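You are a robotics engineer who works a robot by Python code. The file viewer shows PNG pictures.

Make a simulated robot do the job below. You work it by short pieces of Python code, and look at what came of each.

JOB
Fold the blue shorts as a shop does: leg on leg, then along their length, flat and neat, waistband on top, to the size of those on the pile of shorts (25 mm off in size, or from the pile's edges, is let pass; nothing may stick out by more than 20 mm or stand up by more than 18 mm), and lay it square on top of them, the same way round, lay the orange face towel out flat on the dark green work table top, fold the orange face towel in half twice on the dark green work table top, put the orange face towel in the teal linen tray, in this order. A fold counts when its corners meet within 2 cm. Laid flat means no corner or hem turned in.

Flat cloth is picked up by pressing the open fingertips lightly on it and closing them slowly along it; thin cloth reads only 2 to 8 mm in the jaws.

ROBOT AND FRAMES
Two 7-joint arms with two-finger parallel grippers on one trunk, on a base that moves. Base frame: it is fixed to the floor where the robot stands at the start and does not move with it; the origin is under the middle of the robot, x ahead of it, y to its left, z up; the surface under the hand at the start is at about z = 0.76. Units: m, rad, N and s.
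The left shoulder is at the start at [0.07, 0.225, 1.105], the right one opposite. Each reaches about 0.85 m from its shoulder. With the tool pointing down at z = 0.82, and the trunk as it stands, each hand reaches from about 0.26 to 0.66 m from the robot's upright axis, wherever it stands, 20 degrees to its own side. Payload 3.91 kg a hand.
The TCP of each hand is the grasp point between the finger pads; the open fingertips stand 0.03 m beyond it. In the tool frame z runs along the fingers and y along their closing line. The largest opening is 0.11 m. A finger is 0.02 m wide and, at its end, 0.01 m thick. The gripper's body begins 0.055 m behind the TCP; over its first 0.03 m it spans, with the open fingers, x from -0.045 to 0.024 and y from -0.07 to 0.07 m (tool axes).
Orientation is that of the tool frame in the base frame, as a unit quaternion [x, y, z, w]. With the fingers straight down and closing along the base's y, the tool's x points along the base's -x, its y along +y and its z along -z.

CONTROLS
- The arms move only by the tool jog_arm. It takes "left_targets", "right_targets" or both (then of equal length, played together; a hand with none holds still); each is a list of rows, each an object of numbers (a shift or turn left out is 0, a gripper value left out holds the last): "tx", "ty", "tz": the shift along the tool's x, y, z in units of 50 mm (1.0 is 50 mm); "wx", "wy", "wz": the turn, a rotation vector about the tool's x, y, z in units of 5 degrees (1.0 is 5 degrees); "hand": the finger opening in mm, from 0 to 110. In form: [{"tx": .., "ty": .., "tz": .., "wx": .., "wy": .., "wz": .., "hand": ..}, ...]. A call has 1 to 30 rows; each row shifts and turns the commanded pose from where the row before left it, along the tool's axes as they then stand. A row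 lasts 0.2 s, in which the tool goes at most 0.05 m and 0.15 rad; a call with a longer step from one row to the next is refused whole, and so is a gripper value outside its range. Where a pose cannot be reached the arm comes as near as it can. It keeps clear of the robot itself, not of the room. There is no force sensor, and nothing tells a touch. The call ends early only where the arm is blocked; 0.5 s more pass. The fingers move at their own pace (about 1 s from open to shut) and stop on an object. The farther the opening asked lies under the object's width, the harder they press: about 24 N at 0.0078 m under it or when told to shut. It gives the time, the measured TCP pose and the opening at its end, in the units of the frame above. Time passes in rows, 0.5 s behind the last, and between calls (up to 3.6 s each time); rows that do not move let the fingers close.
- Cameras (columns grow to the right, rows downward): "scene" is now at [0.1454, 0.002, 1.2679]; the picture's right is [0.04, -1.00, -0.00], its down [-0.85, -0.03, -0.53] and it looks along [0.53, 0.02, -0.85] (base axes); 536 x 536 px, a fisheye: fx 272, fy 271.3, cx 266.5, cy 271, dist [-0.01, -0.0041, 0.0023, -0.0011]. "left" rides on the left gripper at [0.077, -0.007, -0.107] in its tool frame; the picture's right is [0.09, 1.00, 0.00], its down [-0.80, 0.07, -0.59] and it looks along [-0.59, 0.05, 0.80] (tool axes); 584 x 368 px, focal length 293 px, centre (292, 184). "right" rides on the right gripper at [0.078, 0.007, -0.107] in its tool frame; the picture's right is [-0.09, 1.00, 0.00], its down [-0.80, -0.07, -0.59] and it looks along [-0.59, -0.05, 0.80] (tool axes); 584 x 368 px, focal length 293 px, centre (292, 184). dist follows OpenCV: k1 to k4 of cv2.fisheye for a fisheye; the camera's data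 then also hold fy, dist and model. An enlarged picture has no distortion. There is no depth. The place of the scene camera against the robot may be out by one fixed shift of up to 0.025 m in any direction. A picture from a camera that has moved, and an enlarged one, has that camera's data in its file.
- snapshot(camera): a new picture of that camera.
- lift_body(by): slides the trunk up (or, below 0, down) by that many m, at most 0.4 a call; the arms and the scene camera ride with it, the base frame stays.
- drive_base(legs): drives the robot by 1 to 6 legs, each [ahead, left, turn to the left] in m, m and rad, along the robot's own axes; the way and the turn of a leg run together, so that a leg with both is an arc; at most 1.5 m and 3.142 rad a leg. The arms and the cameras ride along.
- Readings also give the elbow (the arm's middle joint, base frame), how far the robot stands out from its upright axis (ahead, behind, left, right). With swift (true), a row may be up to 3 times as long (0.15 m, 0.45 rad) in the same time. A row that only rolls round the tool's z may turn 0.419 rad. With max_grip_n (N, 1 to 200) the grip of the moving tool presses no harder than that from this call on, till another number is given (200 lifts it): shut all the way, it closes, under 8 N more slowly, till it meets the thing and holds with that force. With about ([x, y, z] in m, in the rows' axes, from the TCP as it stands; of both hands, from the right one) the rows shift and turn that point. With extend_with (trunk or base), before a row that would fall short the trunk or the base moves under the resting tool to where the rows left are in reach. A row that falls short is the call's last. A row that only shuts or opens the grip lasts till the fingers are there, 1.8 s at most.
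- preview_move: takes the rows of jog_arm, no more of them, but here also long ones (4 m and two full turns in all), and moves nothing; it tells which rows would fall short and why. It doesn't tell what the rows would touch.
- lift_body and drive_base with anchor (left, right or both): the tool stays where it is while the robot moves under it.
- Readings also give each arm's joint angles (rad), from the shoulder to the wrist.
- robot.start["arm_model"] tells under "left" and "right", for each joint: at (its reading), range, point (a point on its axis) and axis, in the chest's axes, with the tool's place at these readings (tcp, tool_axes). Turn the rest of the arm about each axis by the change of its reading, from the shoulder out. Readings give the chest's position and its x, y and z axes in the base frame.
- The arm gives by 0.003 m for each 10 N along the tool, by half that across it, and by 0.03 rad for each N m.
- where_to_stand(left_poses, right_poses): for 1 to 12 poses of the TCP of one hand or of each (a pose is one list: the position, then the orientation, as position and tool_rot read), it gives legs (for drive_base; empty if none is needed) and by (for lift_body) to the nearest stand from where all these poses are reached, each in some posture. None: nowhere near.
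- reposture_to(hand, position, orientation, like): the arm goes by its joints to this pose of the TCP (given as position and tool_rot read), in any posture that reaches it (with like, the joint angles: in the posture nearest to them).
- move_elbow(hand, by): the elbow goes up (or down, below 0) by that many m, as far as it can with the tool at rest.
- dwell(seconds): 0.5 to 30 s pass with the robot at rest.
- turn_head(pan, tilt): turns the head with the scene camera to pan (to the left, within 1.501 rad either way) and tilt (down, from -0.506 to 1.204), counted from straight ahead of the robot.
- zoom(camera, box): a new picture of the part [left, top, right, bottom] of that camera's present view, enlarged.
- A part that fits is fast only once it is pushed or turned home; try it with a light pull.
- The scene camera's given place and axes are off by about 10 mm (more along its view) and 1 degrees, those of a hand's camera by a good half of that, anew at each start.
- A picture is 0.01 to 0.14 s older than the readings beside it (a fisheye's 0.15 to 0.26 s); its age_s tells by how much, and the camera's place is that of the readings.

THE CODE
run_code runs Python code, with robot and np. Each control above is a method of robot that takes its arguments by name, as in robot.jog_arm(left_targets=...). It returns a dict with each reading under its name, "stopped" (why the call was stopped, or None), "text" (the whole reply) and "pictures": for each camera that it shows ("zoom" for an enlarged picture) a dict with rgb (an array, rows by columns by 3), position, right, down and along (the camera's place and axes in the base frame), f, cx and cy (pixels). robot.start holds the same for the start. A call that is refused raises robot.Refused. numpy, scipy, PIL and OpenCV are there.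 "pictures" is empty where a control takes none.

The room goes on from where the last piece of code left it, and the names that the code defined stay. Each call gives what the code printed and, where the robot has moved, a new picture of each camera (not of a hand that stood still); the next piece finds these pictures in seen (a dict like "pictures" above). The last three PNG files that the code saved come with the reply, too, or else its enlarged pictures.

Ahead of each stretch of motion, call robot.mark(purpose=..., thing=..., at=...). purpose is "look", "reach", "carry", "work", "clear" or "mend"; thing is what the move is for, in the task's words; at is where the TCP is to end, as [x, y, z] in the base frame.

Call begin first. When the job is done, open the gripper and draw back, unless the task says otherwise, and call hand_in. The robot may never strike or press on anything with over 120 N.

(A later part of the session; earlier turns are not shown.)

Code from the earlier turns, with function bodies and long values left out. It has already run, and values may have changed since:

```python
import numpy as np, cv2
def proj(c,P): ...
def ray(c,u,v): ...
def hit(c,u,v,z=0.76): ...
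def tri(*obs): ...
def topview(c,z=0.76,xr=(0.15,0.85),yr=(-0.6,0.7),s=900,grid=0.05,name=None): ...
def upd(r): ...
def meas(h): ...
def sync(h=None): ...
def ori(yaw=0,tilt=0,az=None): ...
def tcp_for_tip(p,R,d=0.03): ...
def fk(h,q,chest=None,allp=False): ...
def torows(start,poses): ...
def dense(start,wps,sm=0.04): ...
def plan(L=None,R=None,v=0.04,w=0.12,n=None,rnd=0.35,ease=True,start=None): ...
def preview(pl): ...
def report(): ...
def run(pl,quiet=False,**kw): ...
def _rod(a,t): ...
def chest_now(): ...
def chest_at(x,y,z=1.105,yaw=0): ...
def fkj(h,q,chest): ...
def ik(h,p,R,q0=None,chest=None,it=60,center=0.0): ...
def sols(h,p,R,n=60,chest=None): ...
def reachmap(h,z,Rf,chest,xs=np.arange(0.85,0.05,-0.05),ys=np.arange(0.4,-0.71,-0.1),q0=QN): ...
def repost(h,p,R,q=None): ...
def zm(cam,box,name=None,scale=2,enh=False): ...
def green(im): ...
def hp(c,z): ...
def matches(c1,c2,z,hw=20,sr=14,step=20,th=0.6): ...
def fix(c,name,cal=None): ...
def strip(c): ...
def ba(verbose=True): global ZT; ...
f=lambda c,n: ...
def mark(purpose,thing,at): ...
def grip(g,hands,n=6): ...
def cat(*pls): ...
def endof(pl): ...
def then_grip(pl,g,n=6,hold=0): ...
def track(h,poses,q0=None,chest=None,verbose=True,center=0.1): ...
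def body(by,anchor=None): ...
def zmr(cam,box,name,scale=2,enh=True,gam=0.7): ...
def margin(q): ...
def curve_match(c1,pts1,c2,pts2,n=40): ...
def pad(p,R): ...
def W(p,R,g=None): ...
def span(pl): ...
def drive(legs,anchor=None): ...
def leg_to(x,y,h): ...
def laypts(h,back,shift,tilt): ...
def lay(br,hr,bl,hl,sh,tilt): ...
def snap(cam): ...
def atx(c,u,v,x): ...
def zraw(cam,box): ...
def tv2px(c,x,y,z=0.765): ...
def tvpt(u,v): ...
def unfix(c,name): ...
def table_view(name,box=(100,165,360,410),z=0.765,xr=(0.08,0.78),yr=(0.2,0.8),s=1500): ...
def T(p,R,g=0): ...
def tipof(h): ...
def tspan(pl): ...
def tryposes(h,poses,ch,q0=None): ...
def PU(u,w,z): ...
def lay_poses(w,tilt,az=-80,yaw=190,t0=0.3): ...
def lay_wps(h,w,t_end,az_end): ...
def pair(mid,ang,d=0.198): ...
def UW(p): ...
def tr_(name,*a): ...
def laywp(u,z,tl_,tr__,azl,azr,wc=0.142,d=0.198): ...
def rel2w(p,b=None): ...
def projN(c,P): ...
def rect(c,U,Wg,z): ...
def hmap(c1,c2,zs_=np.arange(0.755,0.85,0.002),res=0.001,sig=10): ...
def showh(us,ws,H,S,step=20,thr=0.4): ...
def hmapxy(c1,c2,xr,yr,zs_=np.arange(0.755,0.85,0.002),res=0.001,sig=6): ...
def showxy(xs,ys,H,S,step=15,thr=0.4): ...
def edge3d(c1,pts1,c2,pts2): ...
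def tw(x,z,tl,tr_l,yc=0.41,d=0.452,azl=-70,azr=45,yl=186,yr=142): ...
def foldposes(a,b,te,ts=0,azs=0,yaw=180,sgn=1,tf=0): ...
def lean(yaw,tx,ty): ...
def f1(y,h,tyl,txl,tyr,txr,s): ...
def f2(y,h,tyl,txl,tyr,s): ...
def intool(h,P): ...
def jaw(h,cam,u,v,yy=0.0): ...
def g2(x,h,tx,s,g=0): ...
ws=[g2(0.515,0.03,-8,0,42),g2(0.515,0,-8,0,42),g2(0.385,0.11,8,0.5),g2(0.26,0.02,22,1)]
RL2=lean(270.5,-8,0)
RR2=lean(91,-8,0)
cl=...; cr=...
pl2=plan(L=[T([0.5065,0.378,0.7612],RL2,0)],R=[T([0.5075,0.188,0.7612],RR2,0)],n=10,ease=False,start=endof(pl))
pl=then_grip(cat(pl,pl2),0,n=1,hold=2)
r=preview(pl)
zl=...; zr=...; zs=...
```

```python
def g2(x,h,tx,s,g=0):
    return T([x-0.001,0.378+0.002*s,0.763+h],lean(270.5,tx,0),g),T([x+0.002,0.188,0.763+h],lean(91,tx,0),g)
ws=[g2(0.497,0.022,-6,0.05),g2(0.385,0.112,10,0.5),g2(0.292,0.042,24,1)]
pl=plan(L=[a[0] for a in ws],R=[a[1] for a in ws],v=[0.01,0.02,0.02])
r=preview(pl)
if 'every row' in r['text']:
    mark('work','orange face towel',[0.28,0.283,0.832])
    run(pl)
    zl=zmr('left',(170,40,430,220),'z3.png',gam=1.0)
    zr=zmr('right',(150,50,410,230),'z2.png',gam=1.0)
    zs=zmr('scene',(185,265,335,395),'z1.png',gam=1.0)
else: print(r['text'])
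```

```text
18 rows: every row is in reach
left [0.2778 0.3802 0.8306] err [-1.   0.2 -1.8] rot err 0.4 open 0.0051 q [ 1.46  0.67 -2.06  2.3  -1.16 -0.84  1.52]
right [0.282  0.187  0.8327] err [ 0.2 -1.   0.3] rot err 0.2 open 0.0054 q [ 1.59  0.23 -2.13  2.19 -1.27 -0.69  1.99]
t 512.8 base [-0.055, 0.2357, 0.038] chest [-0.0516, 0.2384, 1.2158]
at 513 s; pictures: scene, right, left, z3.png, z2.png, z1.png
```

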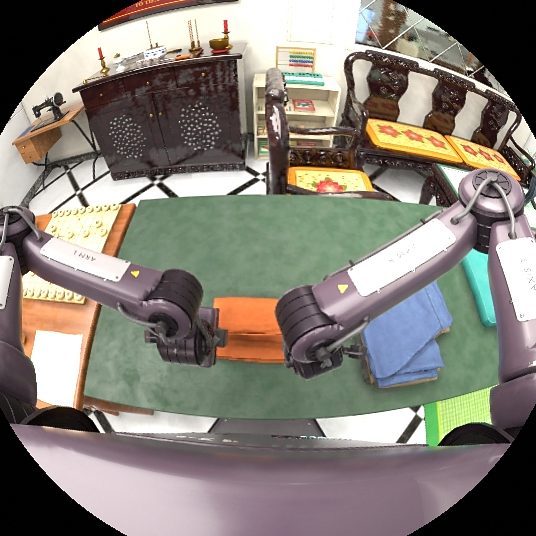

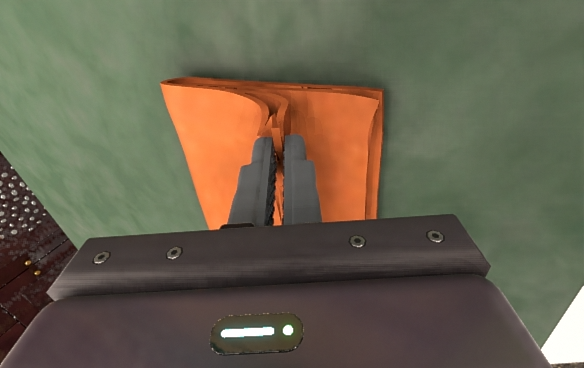

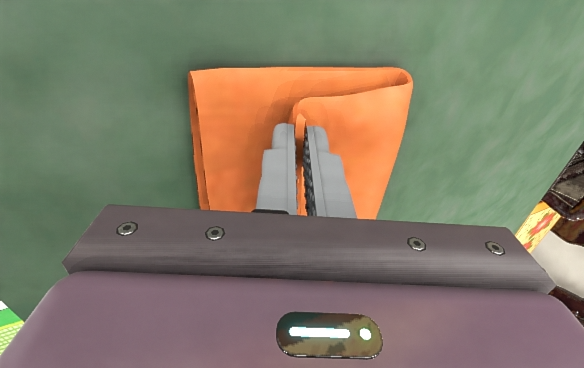

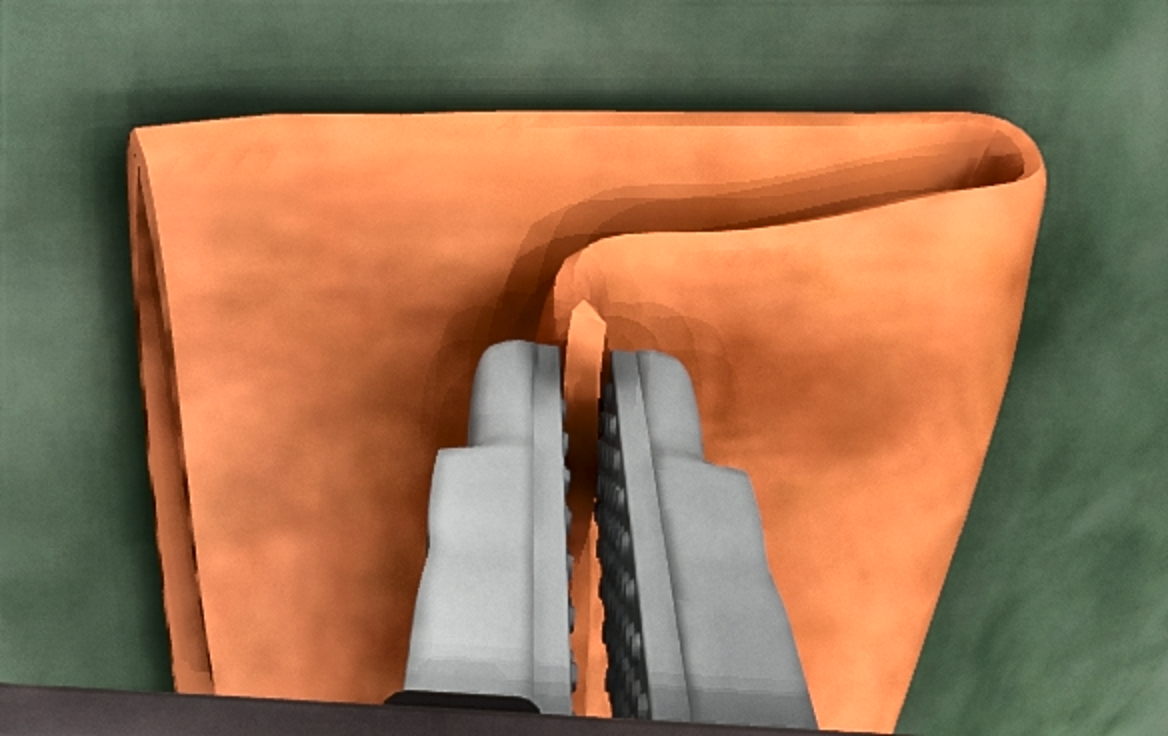

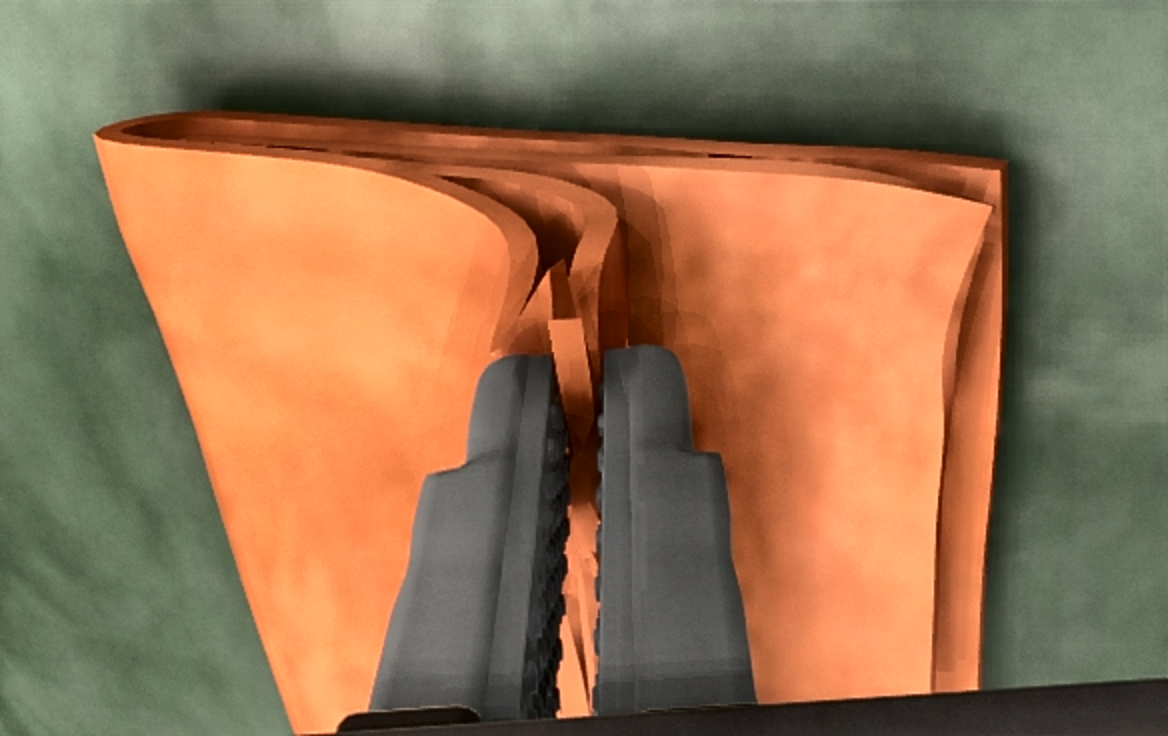

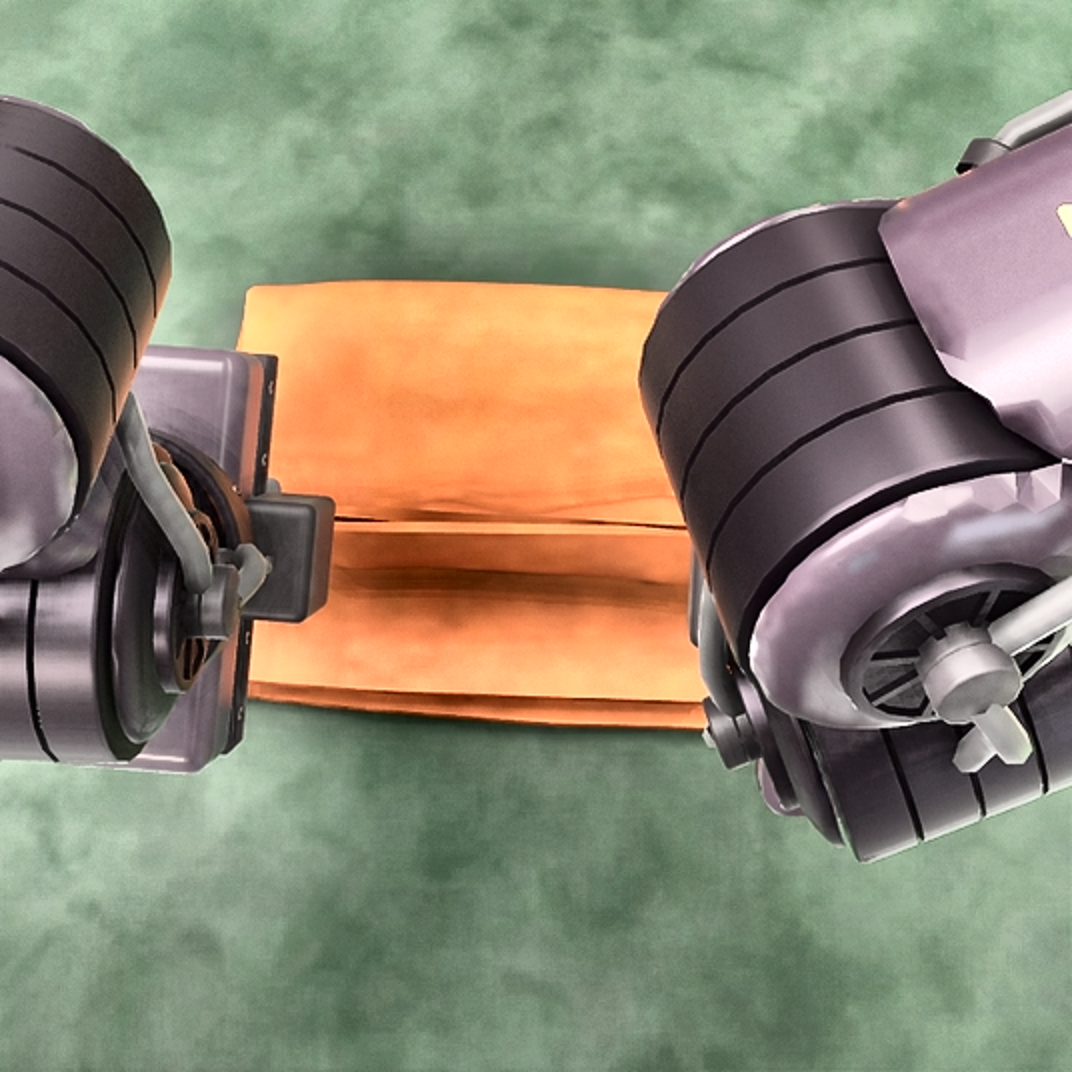

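```python
print('low left',hit(zl,130,130,0.766).round(4),'low right',hit(zr,1005,162,0.762).round(4),hit(zr,992,206,0.77).round(4))
print('fold',hit(zl,1045,175,0.772).round(4),hit(zr,95,135,0.772).round(4))
print('L held',jaw('left',zl,585,302),jaw('left',zl,600,238)); print('R held',jaw('right',zr,565,320),jaw('right',zr,560,262))
print(tipof('left'),tipof('right'))
print('mid edge',[hit(zs,500,528,z).round(3) for z in (0.81,0.82)])
```

```text
low left [0.2421 0.4085 0.766 ] low right [0.2464 0.1629 0.762 ] [0.2465 0.1663 0.77  ]
fold [0.3964 0.3986 0.772 ] [0.4059 0.1655 0.772 ]
L held [[0.0243, -0.0011, 0.012], [0.021, -0.0004, 0.02], [0.0167, 0.0003, 0.03]] [[0.0316, -0.0002, 0.012], [0.0287, 0.0005, 0.02], [0.0251, 0.0013, 0.03]]
R held [[0.0223, 0.0008, 0.012], [0.0187, 0.0001, 0.02], [0.0141, -0.0007, 0.03]] [[0.0294, 0.001, 0.012], [0.0262, 0.0004, 0.02], [0.0222, -0.0005, 0.03]]
[0.28988872 0.38032021 0.8031437 ] [0.29420266 0.18709706 0.80529406]
mid edge [array([0.289, 0.293, 0.81 ]), array([0.286, 0.292, 0.82 ])]
at 513 s; pictures: none, as the robot has not moved
```

```python
def g3(x,z,tx,g=0,dy=0):
    return T([x-0.002,0.380+dy,z],lean(270.5,tx,0),g),T([x+0.002,0.1885-dy,z],lean(91,tx,0),g)
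ws=[g3(0.273,0.786,25),g3(0.261,0.7785,25)]
pl=plan(L=[a[0] for a in ws],R=[a[1] for a in ws],v=0.01)
pl=then_grip(pl,20,n=2,hold=2)
ws=[g3(0.251,0.798,20,22),g3(0.27,0.86,6,30,0.035)]
pl=cat(pl,plan(L=[a[0] for a in ws],R=[a[1] for a in ws],v=[0.012,0.03],start=endof(pl)))
r=preview(pl)
if 'every row' in r['text']:
    mark('work','orange face towel',[0.248,0.283,0.806])
    run(pl)
    zl=zmr('left',(200,110,440,230),'z3.png',gam=1.0)
    zr=zmr('right',(140,110,380,230),'z2.png',gam=1.0)
    zs=zmr('scene',(185,265,335,395),'z1.png',gam=1.0)
else: print(r['text'])
```

```text
16 rows: every row is in reach
left [0.2646 0.4134 0.8882] err [-0.3 -1.6 -1.6] rot err 0.1 open 0.0303 q [ 1.71  0.86 -1.98  2.37 -1.28 -0.25  1.44]
right [0.2705 0.1513 0.8912] err [ 1.6 -2.2  1.4] rot err 0.3 open 0.0298 q [ 1.78  0.53 -2.01  2.31 -1.22 -0.2   1.75]
t 526.0 base [-0.055, 0.2357, 0.038] chest [-0.0508, 0.2378, 1.2118]
at 526 s; pictures: scene, right, left, z3.png, z2.png, z1.png
```

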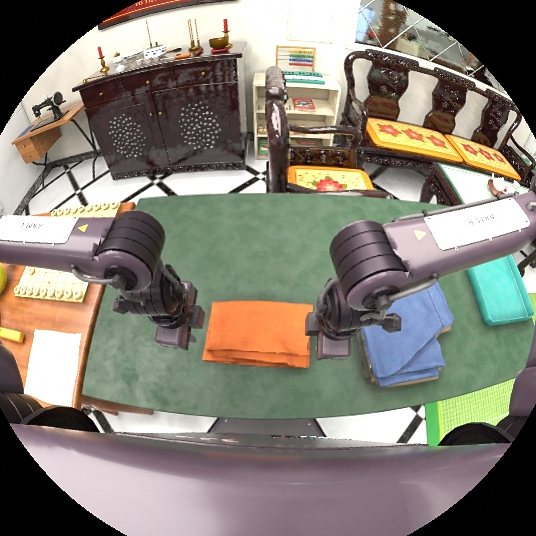

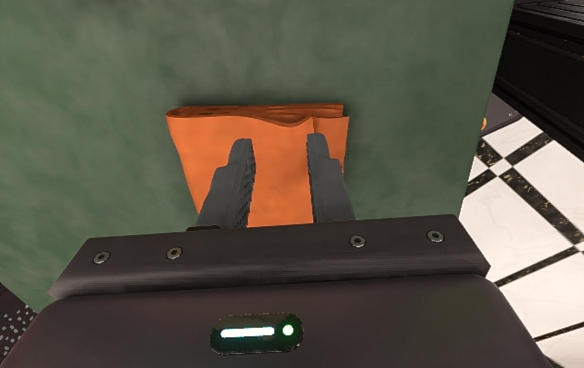

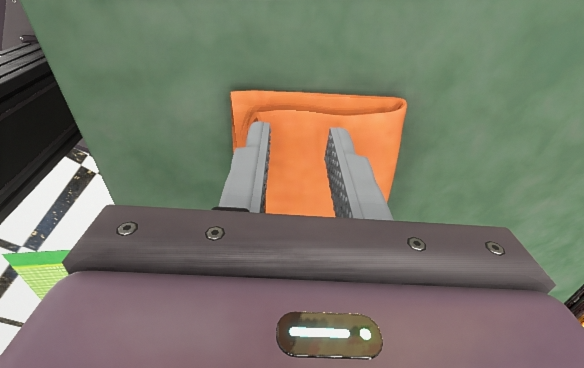

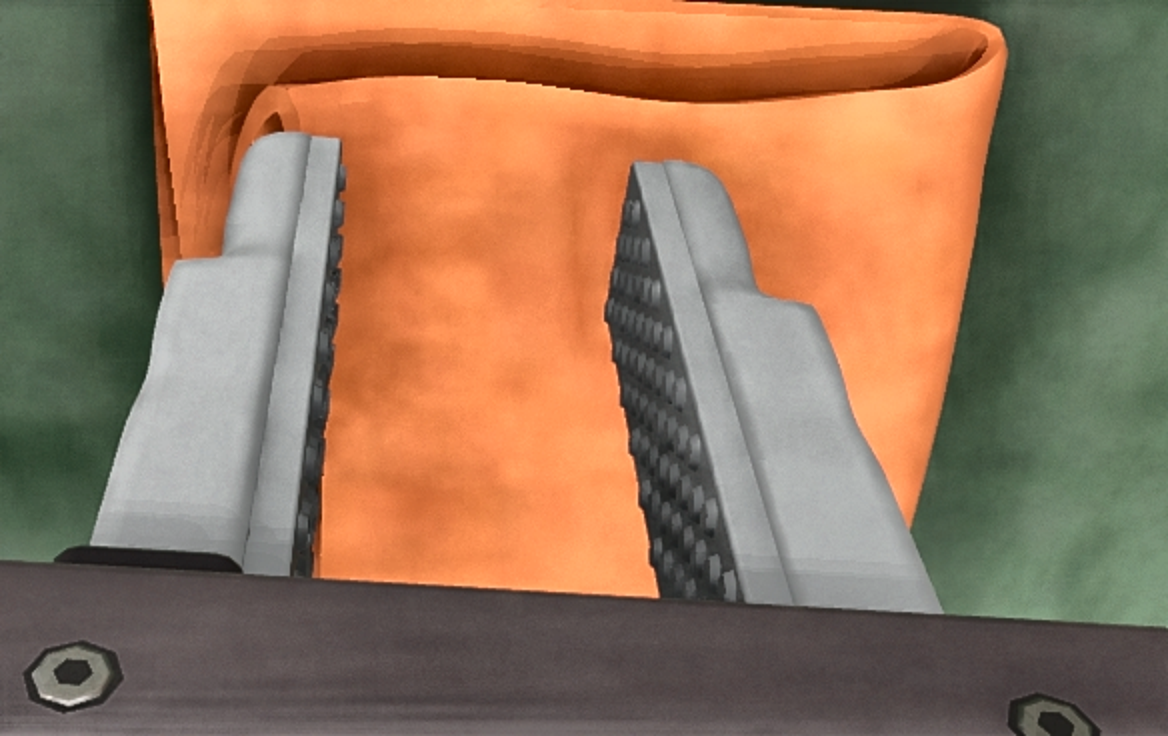

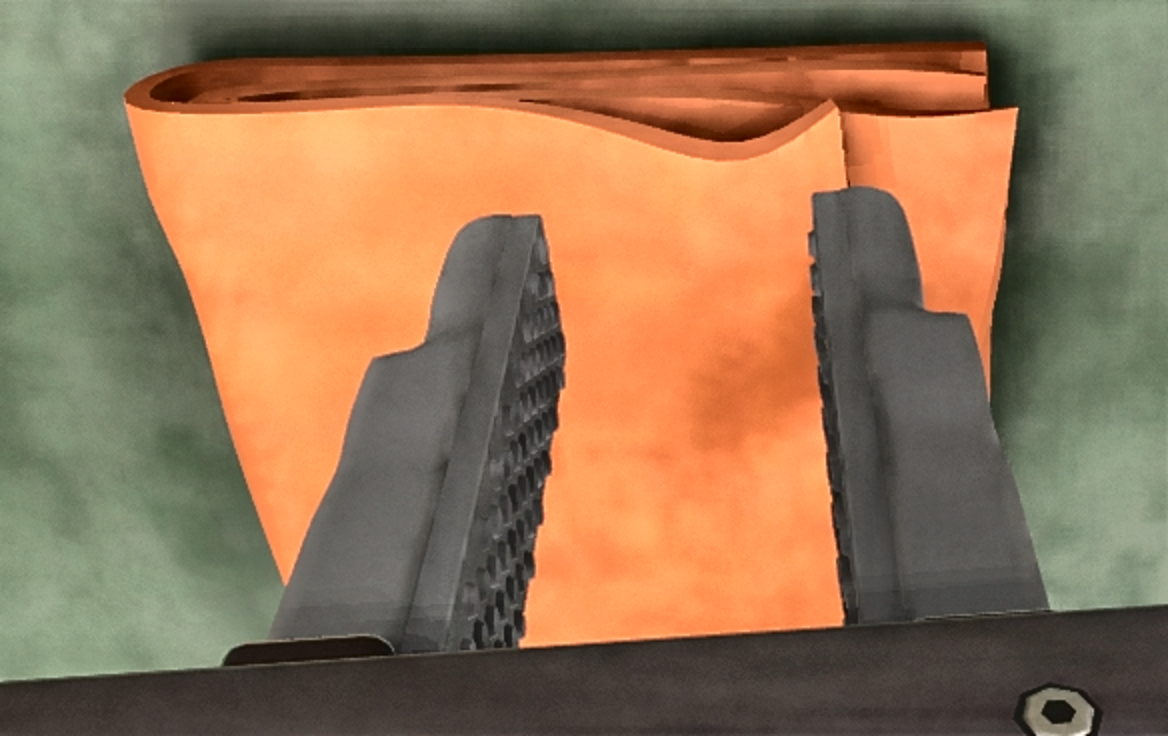

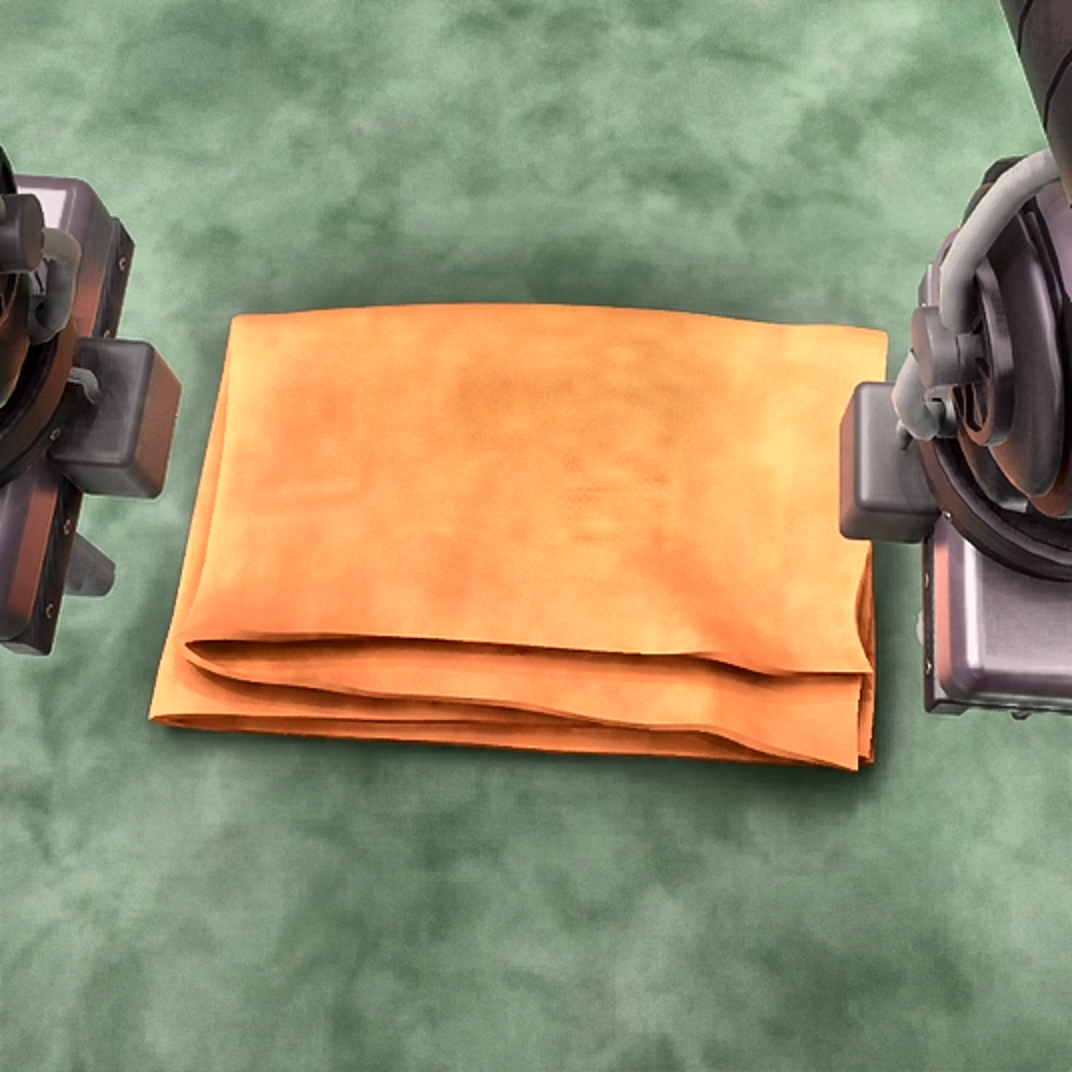

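```python
zs2=zmr('scene',(280,335,325,380),'z1.png',gam=1.0)
zr2=zmr('right',(270,90,370,150),'z2.png',gam=1.0)
zl2=zmr('left',(215,80,315,140),'z3.png',gam=1.0)
tr_('top outer',(zs,869,672),(zr,833,101)); tr_('top inner',(zs,856,768),(zr,1017,108)); tr_('low',(zs,872,763),(zr,986,45))
cl=snap('left')
tr_('left low',(zs,149,717),(cl,231,92)); tr_('left top',(zs,183,647),(zl,268,88))
tr_('fold L',(zs,233,316),(zl,1005,50)); tr_('fold R',(zs,886,332),(zr,126,100))
```

```text
top outer [0.258 0.166 0.782] uwz [-0.141  0.19   0.782] [0.0008 0.0008]
top inner [0.228 0.169 0.778] uwz [-0.15   0.219  0.778] [0.0008 0.0008]
low [0.232 0.162 0.767] uwz [-0.143  0.216  0.767] [0.0006 0.0006]
left low [0.227 0.407 0.768] uwz [-0.384  0.177  0.768] [0.001 0.001]
left top [0.247 0.397 0.783] uwz [-0.371  0.16   0.783] [0. 0.]
fold L [0.373 0.406 0.775] uwz [-0.358  0.034  0.775] [0.0005 0.0005]
fold R [0.38  0.161 0.786] uwz [-0.115  0.07   0.786] [0.0026 0.0026]
at 526 s; pictures: z1.png, z2.png, z3.png
```

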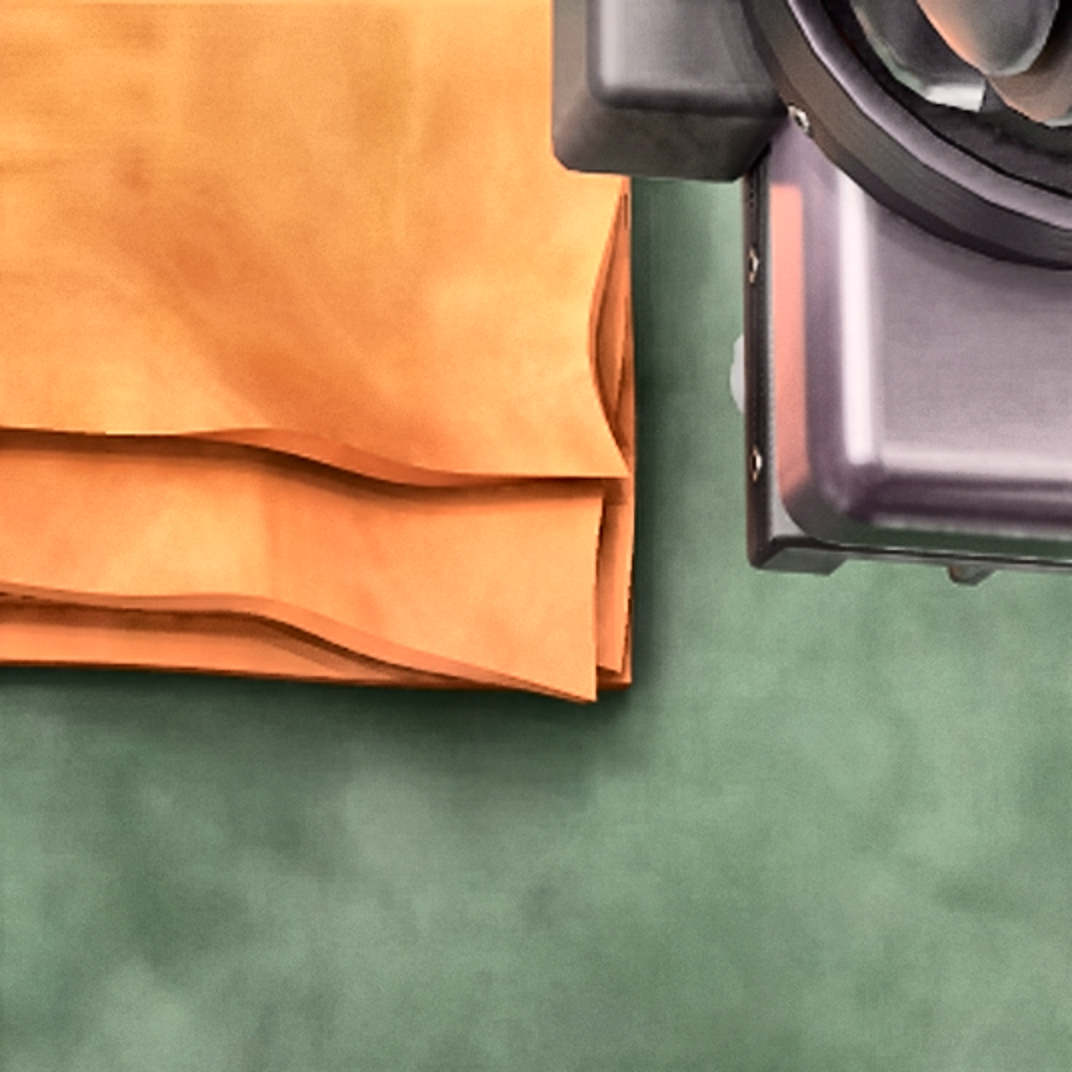

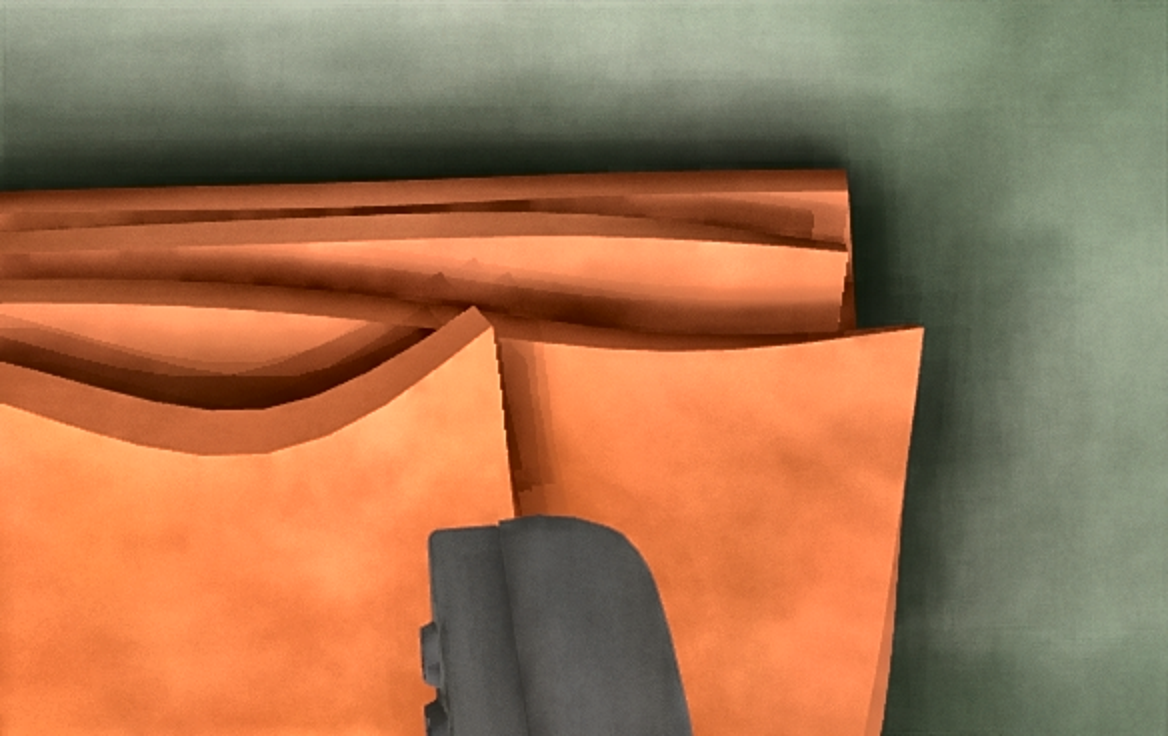

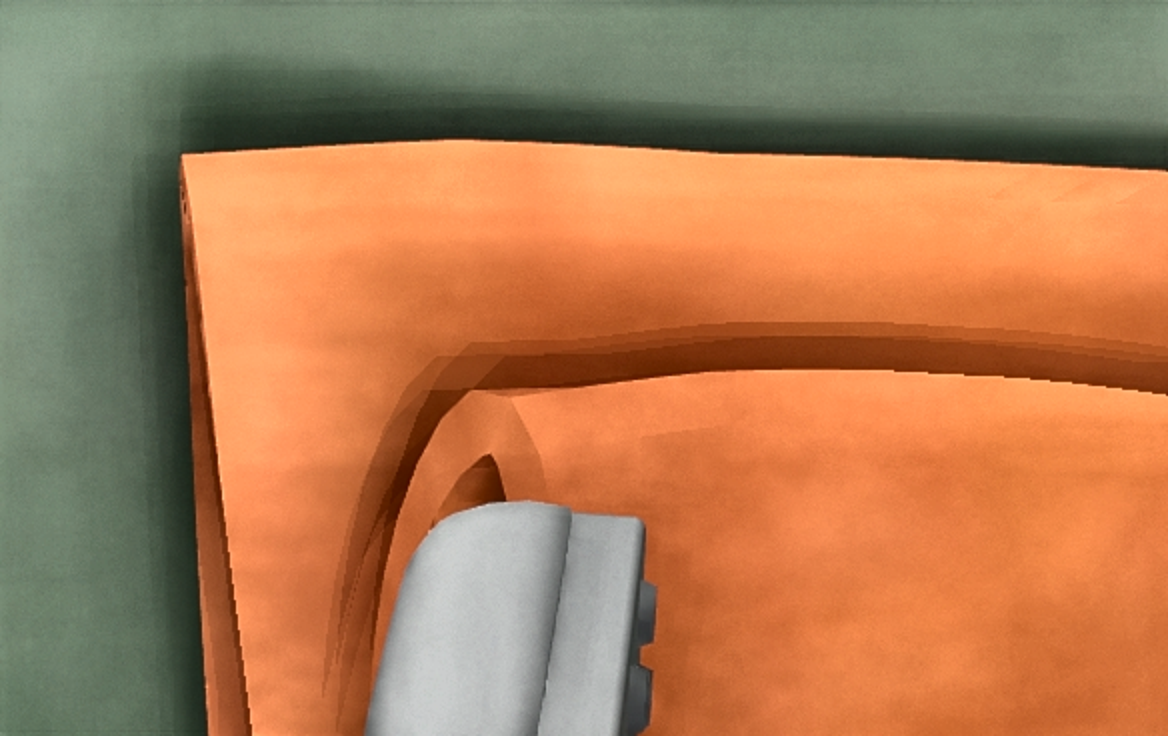

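```python
def pinpose(Pn,g,dh,az,yaw):
    th=np.arcsin(dh/g); d=np.array([np.cos(np.radians(az))*np.cos(th),np.sin(np.radians(az))*np.cos(th),np.sin(th)])
    return T(np.array(Pn)+d*g/2,ori(yaw,np.degrees(th),az),g*1000)
PnL=np.array([0.2345,0.3885,0.7635]); PnR=np.array([0.2395,0.186,0.7662])
up=np.array([0,0,0.03])
pl=plan(L=[pinpose(PnL+up,0.043,0.006,-18,252),pinpose(PnL,0.043,0.006,-18,252)],R=[pinpose(PnR+up,0.039,0.0031,0,90),pinpose(PnR,0.039,0.0031,0,90)],v=[0.03,0.009])
pl2=plan(L=[pinpose(PnL,0.036,0.006,-18,252),pinpose(PnL,0.029,0.006,-18,252)],R=[pinpose(PnR,0.031,0.0031,0,90),pinpose(PnR,0.023,0.0031,0,90)],v=0.001,w=0.012,ease=False,start=endof(pl))
r=preview(cat(pl,pl2))
if 'every row' in r['text']:
    mark('mend','orange face towel',[0.255,0.285,0.797])
    run(pl)
    zl=zmr('left',(190,60,410,200),'z3.png',gam=1.0)
    zr=zmr('right',(180,70,400,210),'z2.png',gam=1.0)
    print(tipof('left'),tipof('right'))
else: print(r['text'])
```

```text
18 rows: every row is in reach
left [0.2512 0.3825 0.799 ] err [ 0.4 -0.7  2.8] rot err 0.2 open 0.0422 q [ 1.47  0.72 -2.1   2.21 -1.04 -0.54  1.03]
right [0.2572 0.1843 0.7999] err [ 0.6 -1.7  2.2] rot err 0.9 open 0.0394 q [ 1.55  0.35 -2.12  2.1  -1.1  -0.38  1.72]
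t 528.1 base [-0.055, 0.2357, 0.038] chest [-0.0526, 0.2382, 1.2114]
[0.25528723 0.38125162 0.76930596] [0.26004043 0.18443122 0.77003506]
at 528 s; pictures: scene, right, left, z3.png, z2.png
```

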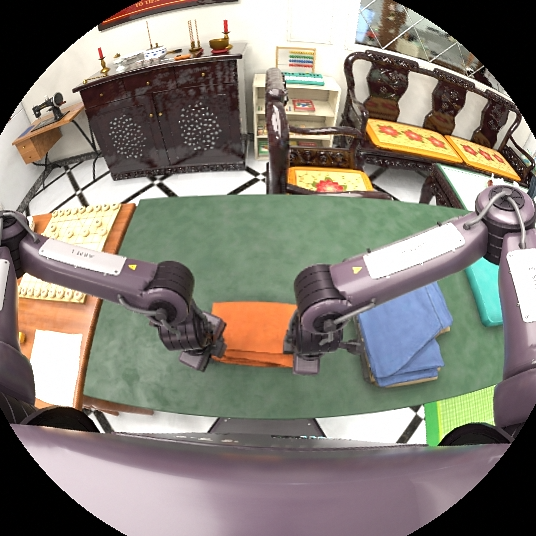

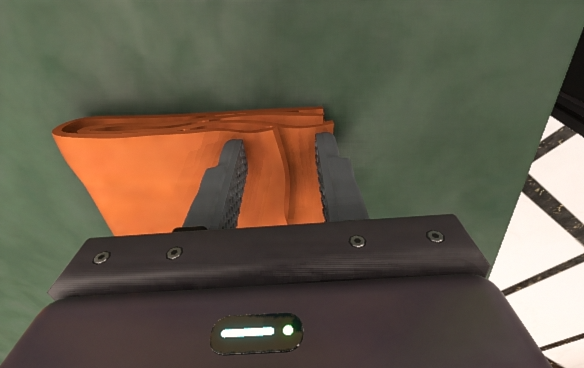

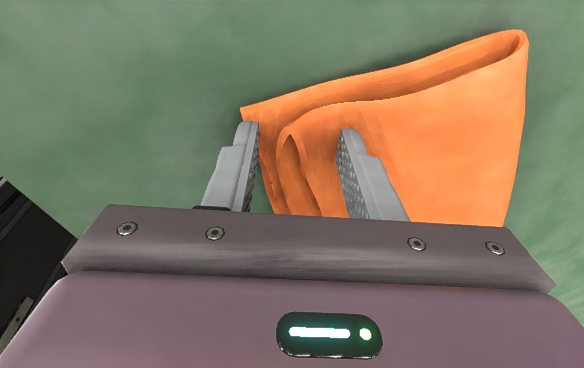

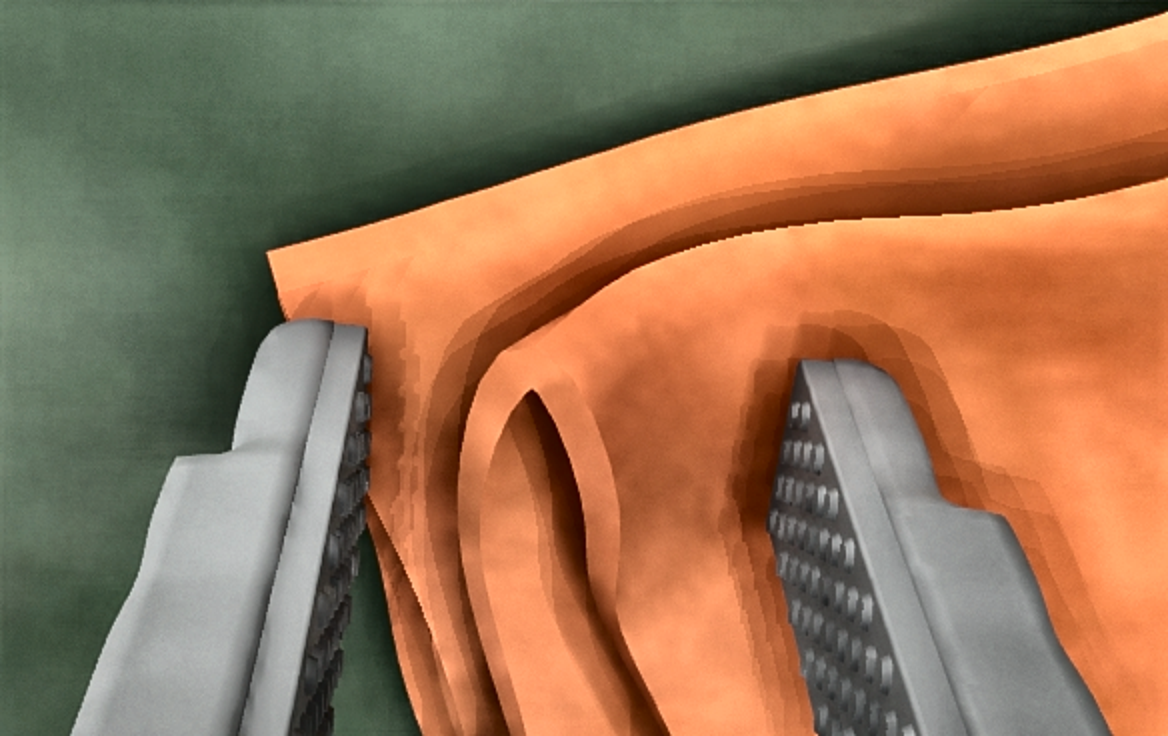

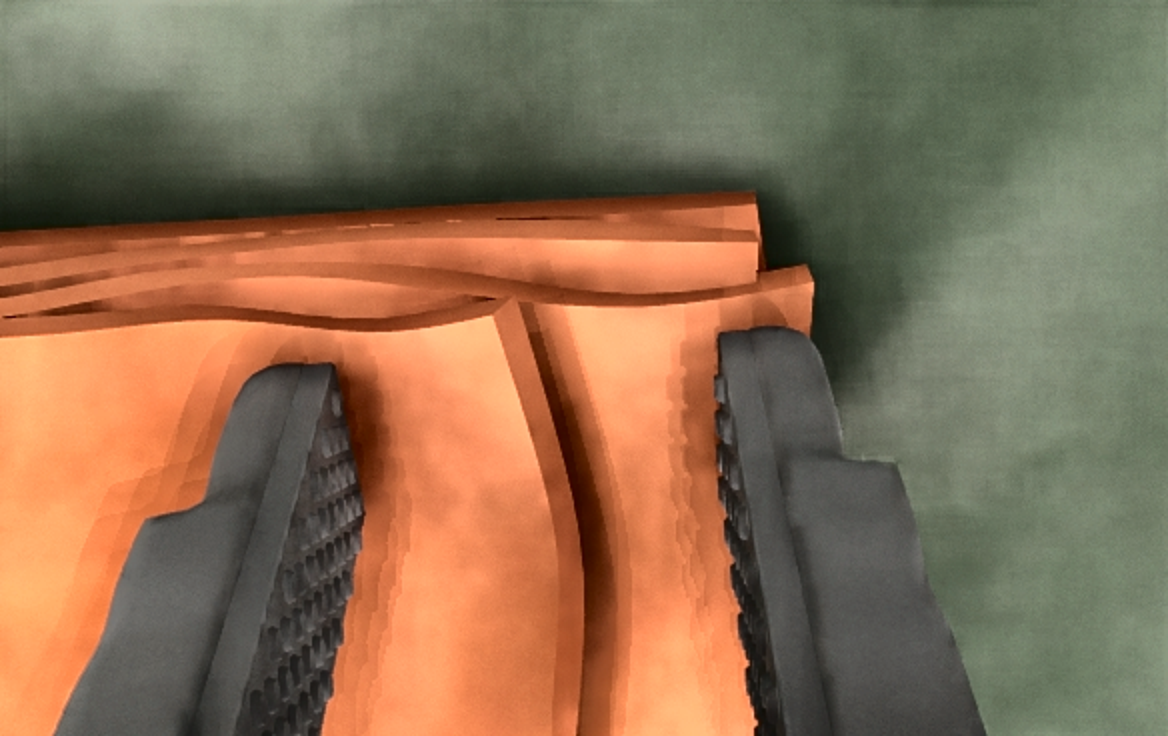

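```python
print(pl2)
report()
```

```text
{'left': [(array([0.24989867, 0.38349667, 0.79618009]), Rotation.from_matrix(array([[ 3.09016994e-01,  9.40973525e-01,  1.38120679e-01],
                            [ 9.51056516e-01, -3.05740832e-01, -4.48781291e-02],
                            [ 2.77555756e-17,  1.45228677e-01, -9.89398116e-01]])), 41.53342509552749), (array([0.24903083, 0.38377865, 0.79615367]), Rotation.from_matrix(array([[ 3.09016994e-01,  9.40163435e-01,  1.43531228e-01],
                            [ 9.51056516e-01, -3.05477618e-01, -4.66361229e-02],
                            [ 2.77555756e-17,  1.50917664e-01, -9.88546336e-01]])), 40.066850191054975), (array([0.248163  , 0.38406062, 0.79612725]), Rotation.from_matrix(array([[ 3.09016994e-01,  9.39322234e-01,  1.48937027e-01],
                            [ 9.51056516e-01, -3.05204295e-01, -4.83925734e-02],
                            [ 5.55111512e-17,  1.56601657e-01, -9.87661845e-01]])), 38.600275286582466), (array([0.24729517, 0.3843426 , 0.79609872]), Rotation.from_matrix(array([[ 3.09016994e-01,  9.38449951e-01,  1.54337897e-01],
                            [ 9.51056516e-01, -3.04920873e-01, -5.01474227e-02],
                            [ 4.16333634e-17,  1.62280469e-01, -9.86744673e-01]])), 37.13370038210996), (array([0.24642739, 0.38462456, 0.79606498]), Rotation.from_matrix(array([[ 3.09016994e-01,  9.37471002e-01,  1.60176832e-01],
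                            [ 9.51056516e-01, -3.04602793e-01, -5.20446075e-02],
                            [ 4.16333634e-17,  1.68419888e-01, -9.85715345e-01]])), 35.6960347067269), (array([0.24555965, 0.3849065 , 0.79602601]), Rotation.from_matrix(array([[ 3.09016994e-01,  9.36187243e-01,  1.67516994e-01],
                            [ 9.51056516e-01, -3.04185675e-01, -5.44295709e-02],
                            [ 5.55111512e-17,  1.76137792e-01, -9.84365521e-01]])), 34.35682776538152), (array([0.24469194, 0.38518844, 0.79598261]), Rotation.from_matrix(array([[ 3.09016994e-01,  9.34846013e-01,  1.74846874e-01],
                            [ 9.51056516e-01, -3.03749883e-01, -5.68111931e-02],
                            [ 4.16333634e-17,  1.83844883e-01, -9.82955268e-01]])), 33.017620824036136), (array([0.24382424, 0.38547037, 0.7959387 ]), Rotation.from_matrix(array([[ 3.09016994e-01,  9.33447395e-01,  1.82166019e-01],
                            [ 9.51056516e-01, -3.03295444e-01, -5.91893277e-02],
                            [ 6.93889390e-17,  1.91540688e-01, -9.81484674e-01]])), 31.67841388269076), (array([0.24295653, 0.38575231, 0.79589479]), Rotation.from_matrix(array([[ 3.09016994e-01,  9.31991474e-01,  1.89473982e-01],
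                            [ 9.51056516e-01, -3.02822387e-01, -6.15638288e-02],
                            [ 2.77555756e-17,  1.99224735e-01, -9.79953828e-01]])), 30.33920694134538), (array([0.24208883, 0.38603424, 0.79585088]), Rotation.from_matrix(array([[ 3.09016994e-01,  9.30478340e-01,  1.96770314e-01],
                            [ 9.51056516e-01, -3.02330740e-01, -6.39345506e-02],
                            [ 4.16333634e-17,  2.06896552e-01, -9.78362825e-01]])), 29.0)], 'right': [(array([0.25558336, 0.186     , 0.79764346]), Rotation.from_matrix(array([[-1.66316613e-16, -9.96483610e-01,  8.37879177e-02],
                            [-1.00000000e+00,  1.66750294e-16, -6.93889390e-18],
                            [-6.93889390e-18, -8.37879177e-02, -9.96483610e-01]])), 37.32391439488856), (array([0.25461304, 0.186     , 0.79763184]), Rotation.from_matrix(array([[-1.66316613e-16, -9.96112777e-01,  8.80870958e-02],
                            [-1.00000000e+00,  1.66750294e-16,  0.00000000e+00],
                            [-1.38777878e-17, -8.80870958e-02, -9.96112777e-01]])), 35.647828789777115), (array([0.25364271, 0.186     , 0.79762022]), Rotation.from_matrix(array([[-1.66533454e-16, -9.95723395e-01,  9.23846337e-02],
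                            [-1.00000000e+00,  1.66533454e-16, -6.93889390e-18],
                            [-6.93889390e-18, -9.23846337e-02, -9.95723395e-01]])), 33.97174318466568), (array([0.25267242, 0.186     , 0.79760716]), Rotation.from_matrix(array([[-1.66533454e-16, -9.95315473e-01,  9.66804513e-02],
                            [-1.00000000e+00,  1.66533454e-16, -6.93889390e-18],
                            [-6.93889390e-18, -9.66804513e-02, -9.95315473e-01]])), 32.29565757955424), (array([0.25170218, 0.186     , 0.79759053]), Rotation.from_matrix(array([[-1.66533454e-16, -9.94834188e-01,  1.01513243e-01],
                            [-1.00000000e+00,  1.66533454e-16, -6.93889390e-18],
                            [-6.93889390e-18, -1.01513243e-01, -9.94834188e-01]])), 30.652611093402168), (array([0.25073202, 0.186     , 0.79757031]), Rotation.from_matrix(array([[-1.10371781e-16, -9.94131603e-01,  1.08177430e-01],
                            [-1.00000000e+00,  1.11672824e-16,  0.00000000e+00],
                            [-2.08166817e-17, -1.08177430e-01, -9.94131603e-01]])), 29.122088874721733), (array([0.2497619 , 0.186     , 0.79754706]), Rotation.from_matrix(array([[-1.66099773e-16, -9.93384376e-01,  1.14836758e-01],
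                            [-1.00000000e+00,  1.66967135e-16,  0.00000000e+00],
                            [-2.08166817e-17, -1.14836758e-01, -9.93384376e-01]])), 27.5915666560413), (array([0.2487918 , 0.186     , 0.79752346]), Rotation.from_matrix(array([[-1.65882932e-16, -9.92592542e-01,  1.21490930e-01],
                            [-1.00000000e+00,  1.67183975e-16,  0.00000000e+00],
                            [-1.38777878e-17, -1.21490930e-01, -9.92592542e-01]])), 26.061044437360867), (array([0.24782169, 0.186     , 0.79749986]), Rotation.from_matrix(array([[-1.65666092e-16, -9.91756135e-01,  1.28139646e-01],
                            [-1.00000000e+00,  1.67400815e-16,  0.00000000e+00],
                            [-2.77555756e-17, -1.28139646e-01, -9.91756135e-01]])), 24.53052221868043), (array([0.24685159, 0.186     , 0.79747626]), Rotation.from_matrix(array([[-1.65666092e-16, -9.90875193e-01,  1.34782609e-01],
                            [-1.00000000e+00,  1.67400815e-16, -1.38777878e-17],
                            [-1.38777878e-17, -1.34782609e-01, -9.90875193e-01]])), 23.0)]}
left [0.2512 0.3825 0.799 ] err [ 0.4 -0.7  2.8] rot err 0.2 open 0.0422 q [ 1.47  0.72 -2.1   2.21 -1.04 -0.54  1.03]
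right [0.2572 0.1843 0.7999] err [ 0.6 -1.7  2.2] rot err 0.9 open 0.0394 q [ 1.55  0.35 -2.12  2.1  -1.1  -0.38  1.72]
t 528.1 base [-0.055, 0.2357, 0.038] chest [-0.0526, 0.2382, 1.2114]
at 528 s; pictures: none, as the robot has not moved
```

```python
cl=zmr('left',[192,100,392,260],'l.png')
cr=zmr('right',[192,100,392,260],'r.png')
```

```text
at 528 s; pictures: l.png, r.png
```

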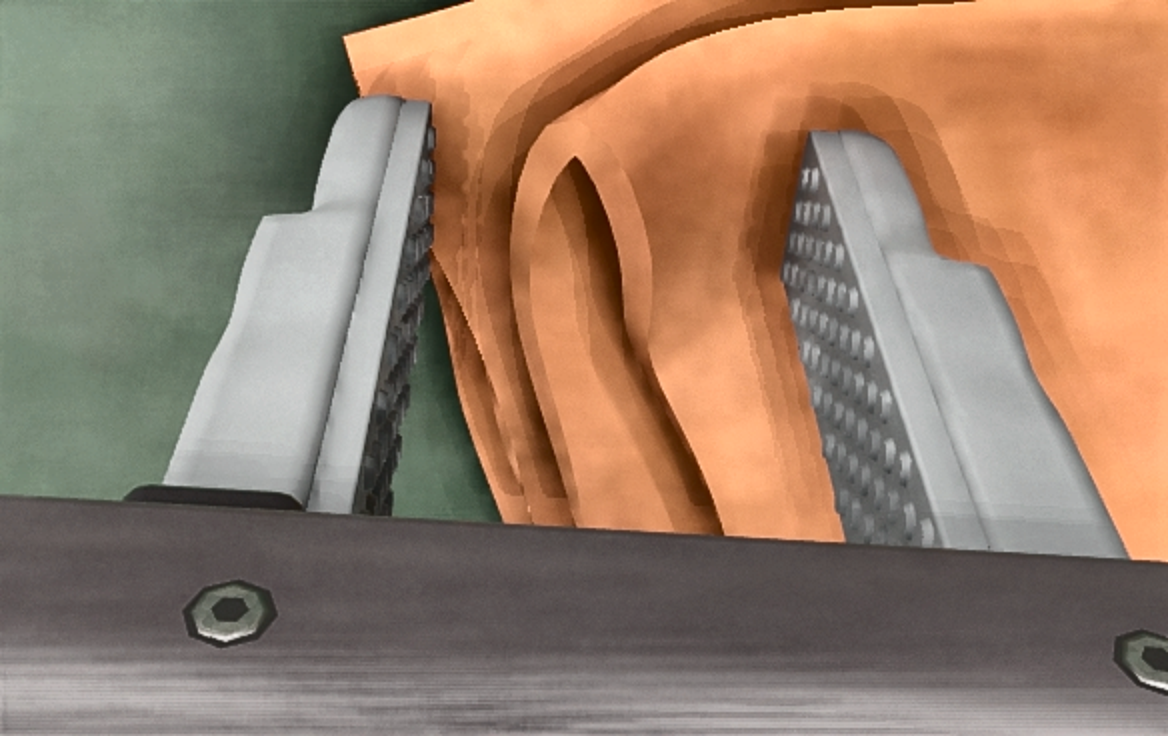

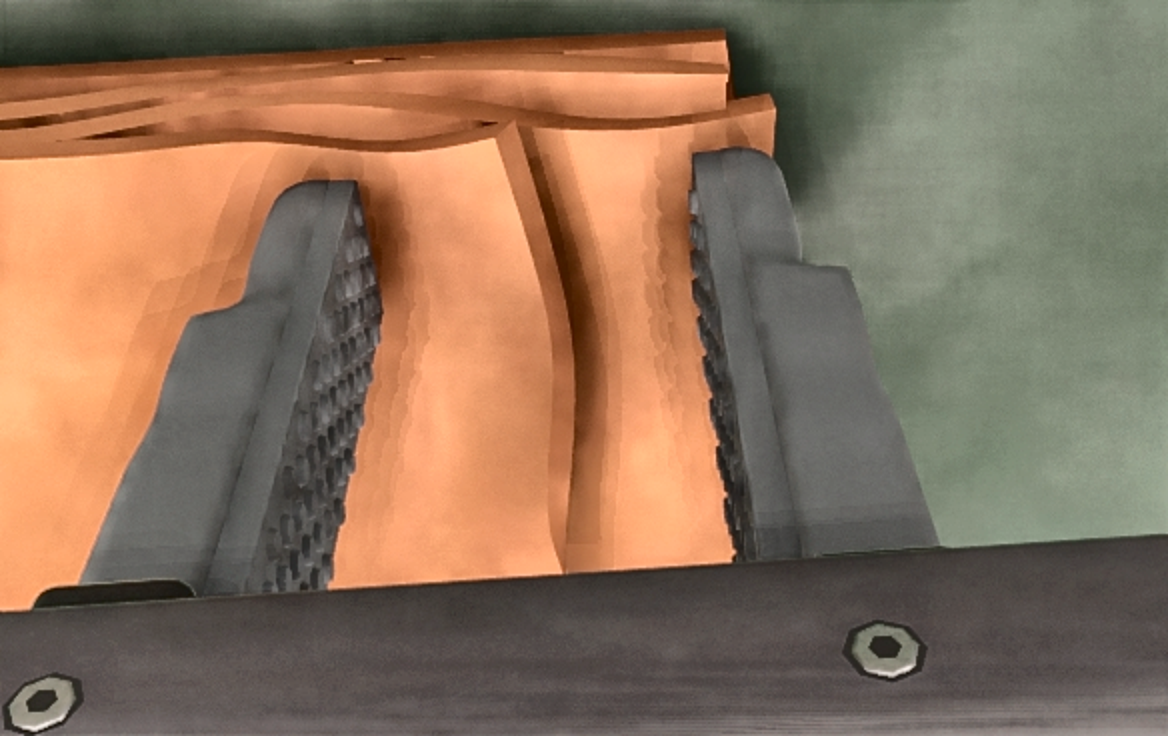

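```python
mark('mend','orange face towel: slide the top layer up to the lower corners',pl2['right'][-1][0])
run(pl2)
cl=zmr('left',[192,100,392,260],'l.png')
cr=zmr('right',[192,100,392,260],'r.png')
```

```text
left [0.2428 0.3829 0.798 ] err [ 0.7 -3.1  2.1] rot err 0.6 open 0.0301 q [ 1.45  0.76 -2.14  2.26 -0.96 -0.66  0.99]
right [0.246  0.1852 0.7997] err [-0.9 -0.8  2.2] rot err 0.7 open 0.023 q [ 1.53  0.32 -2.14  2.13 -1.11 -0.48  1.79]
t 531.0 base [-0.0551, 0.2357, 0.038] chest [-0.0521, 0.2377, 1.2153]
at 531 s; pictures: scene, right, left, l.png, r.png
```

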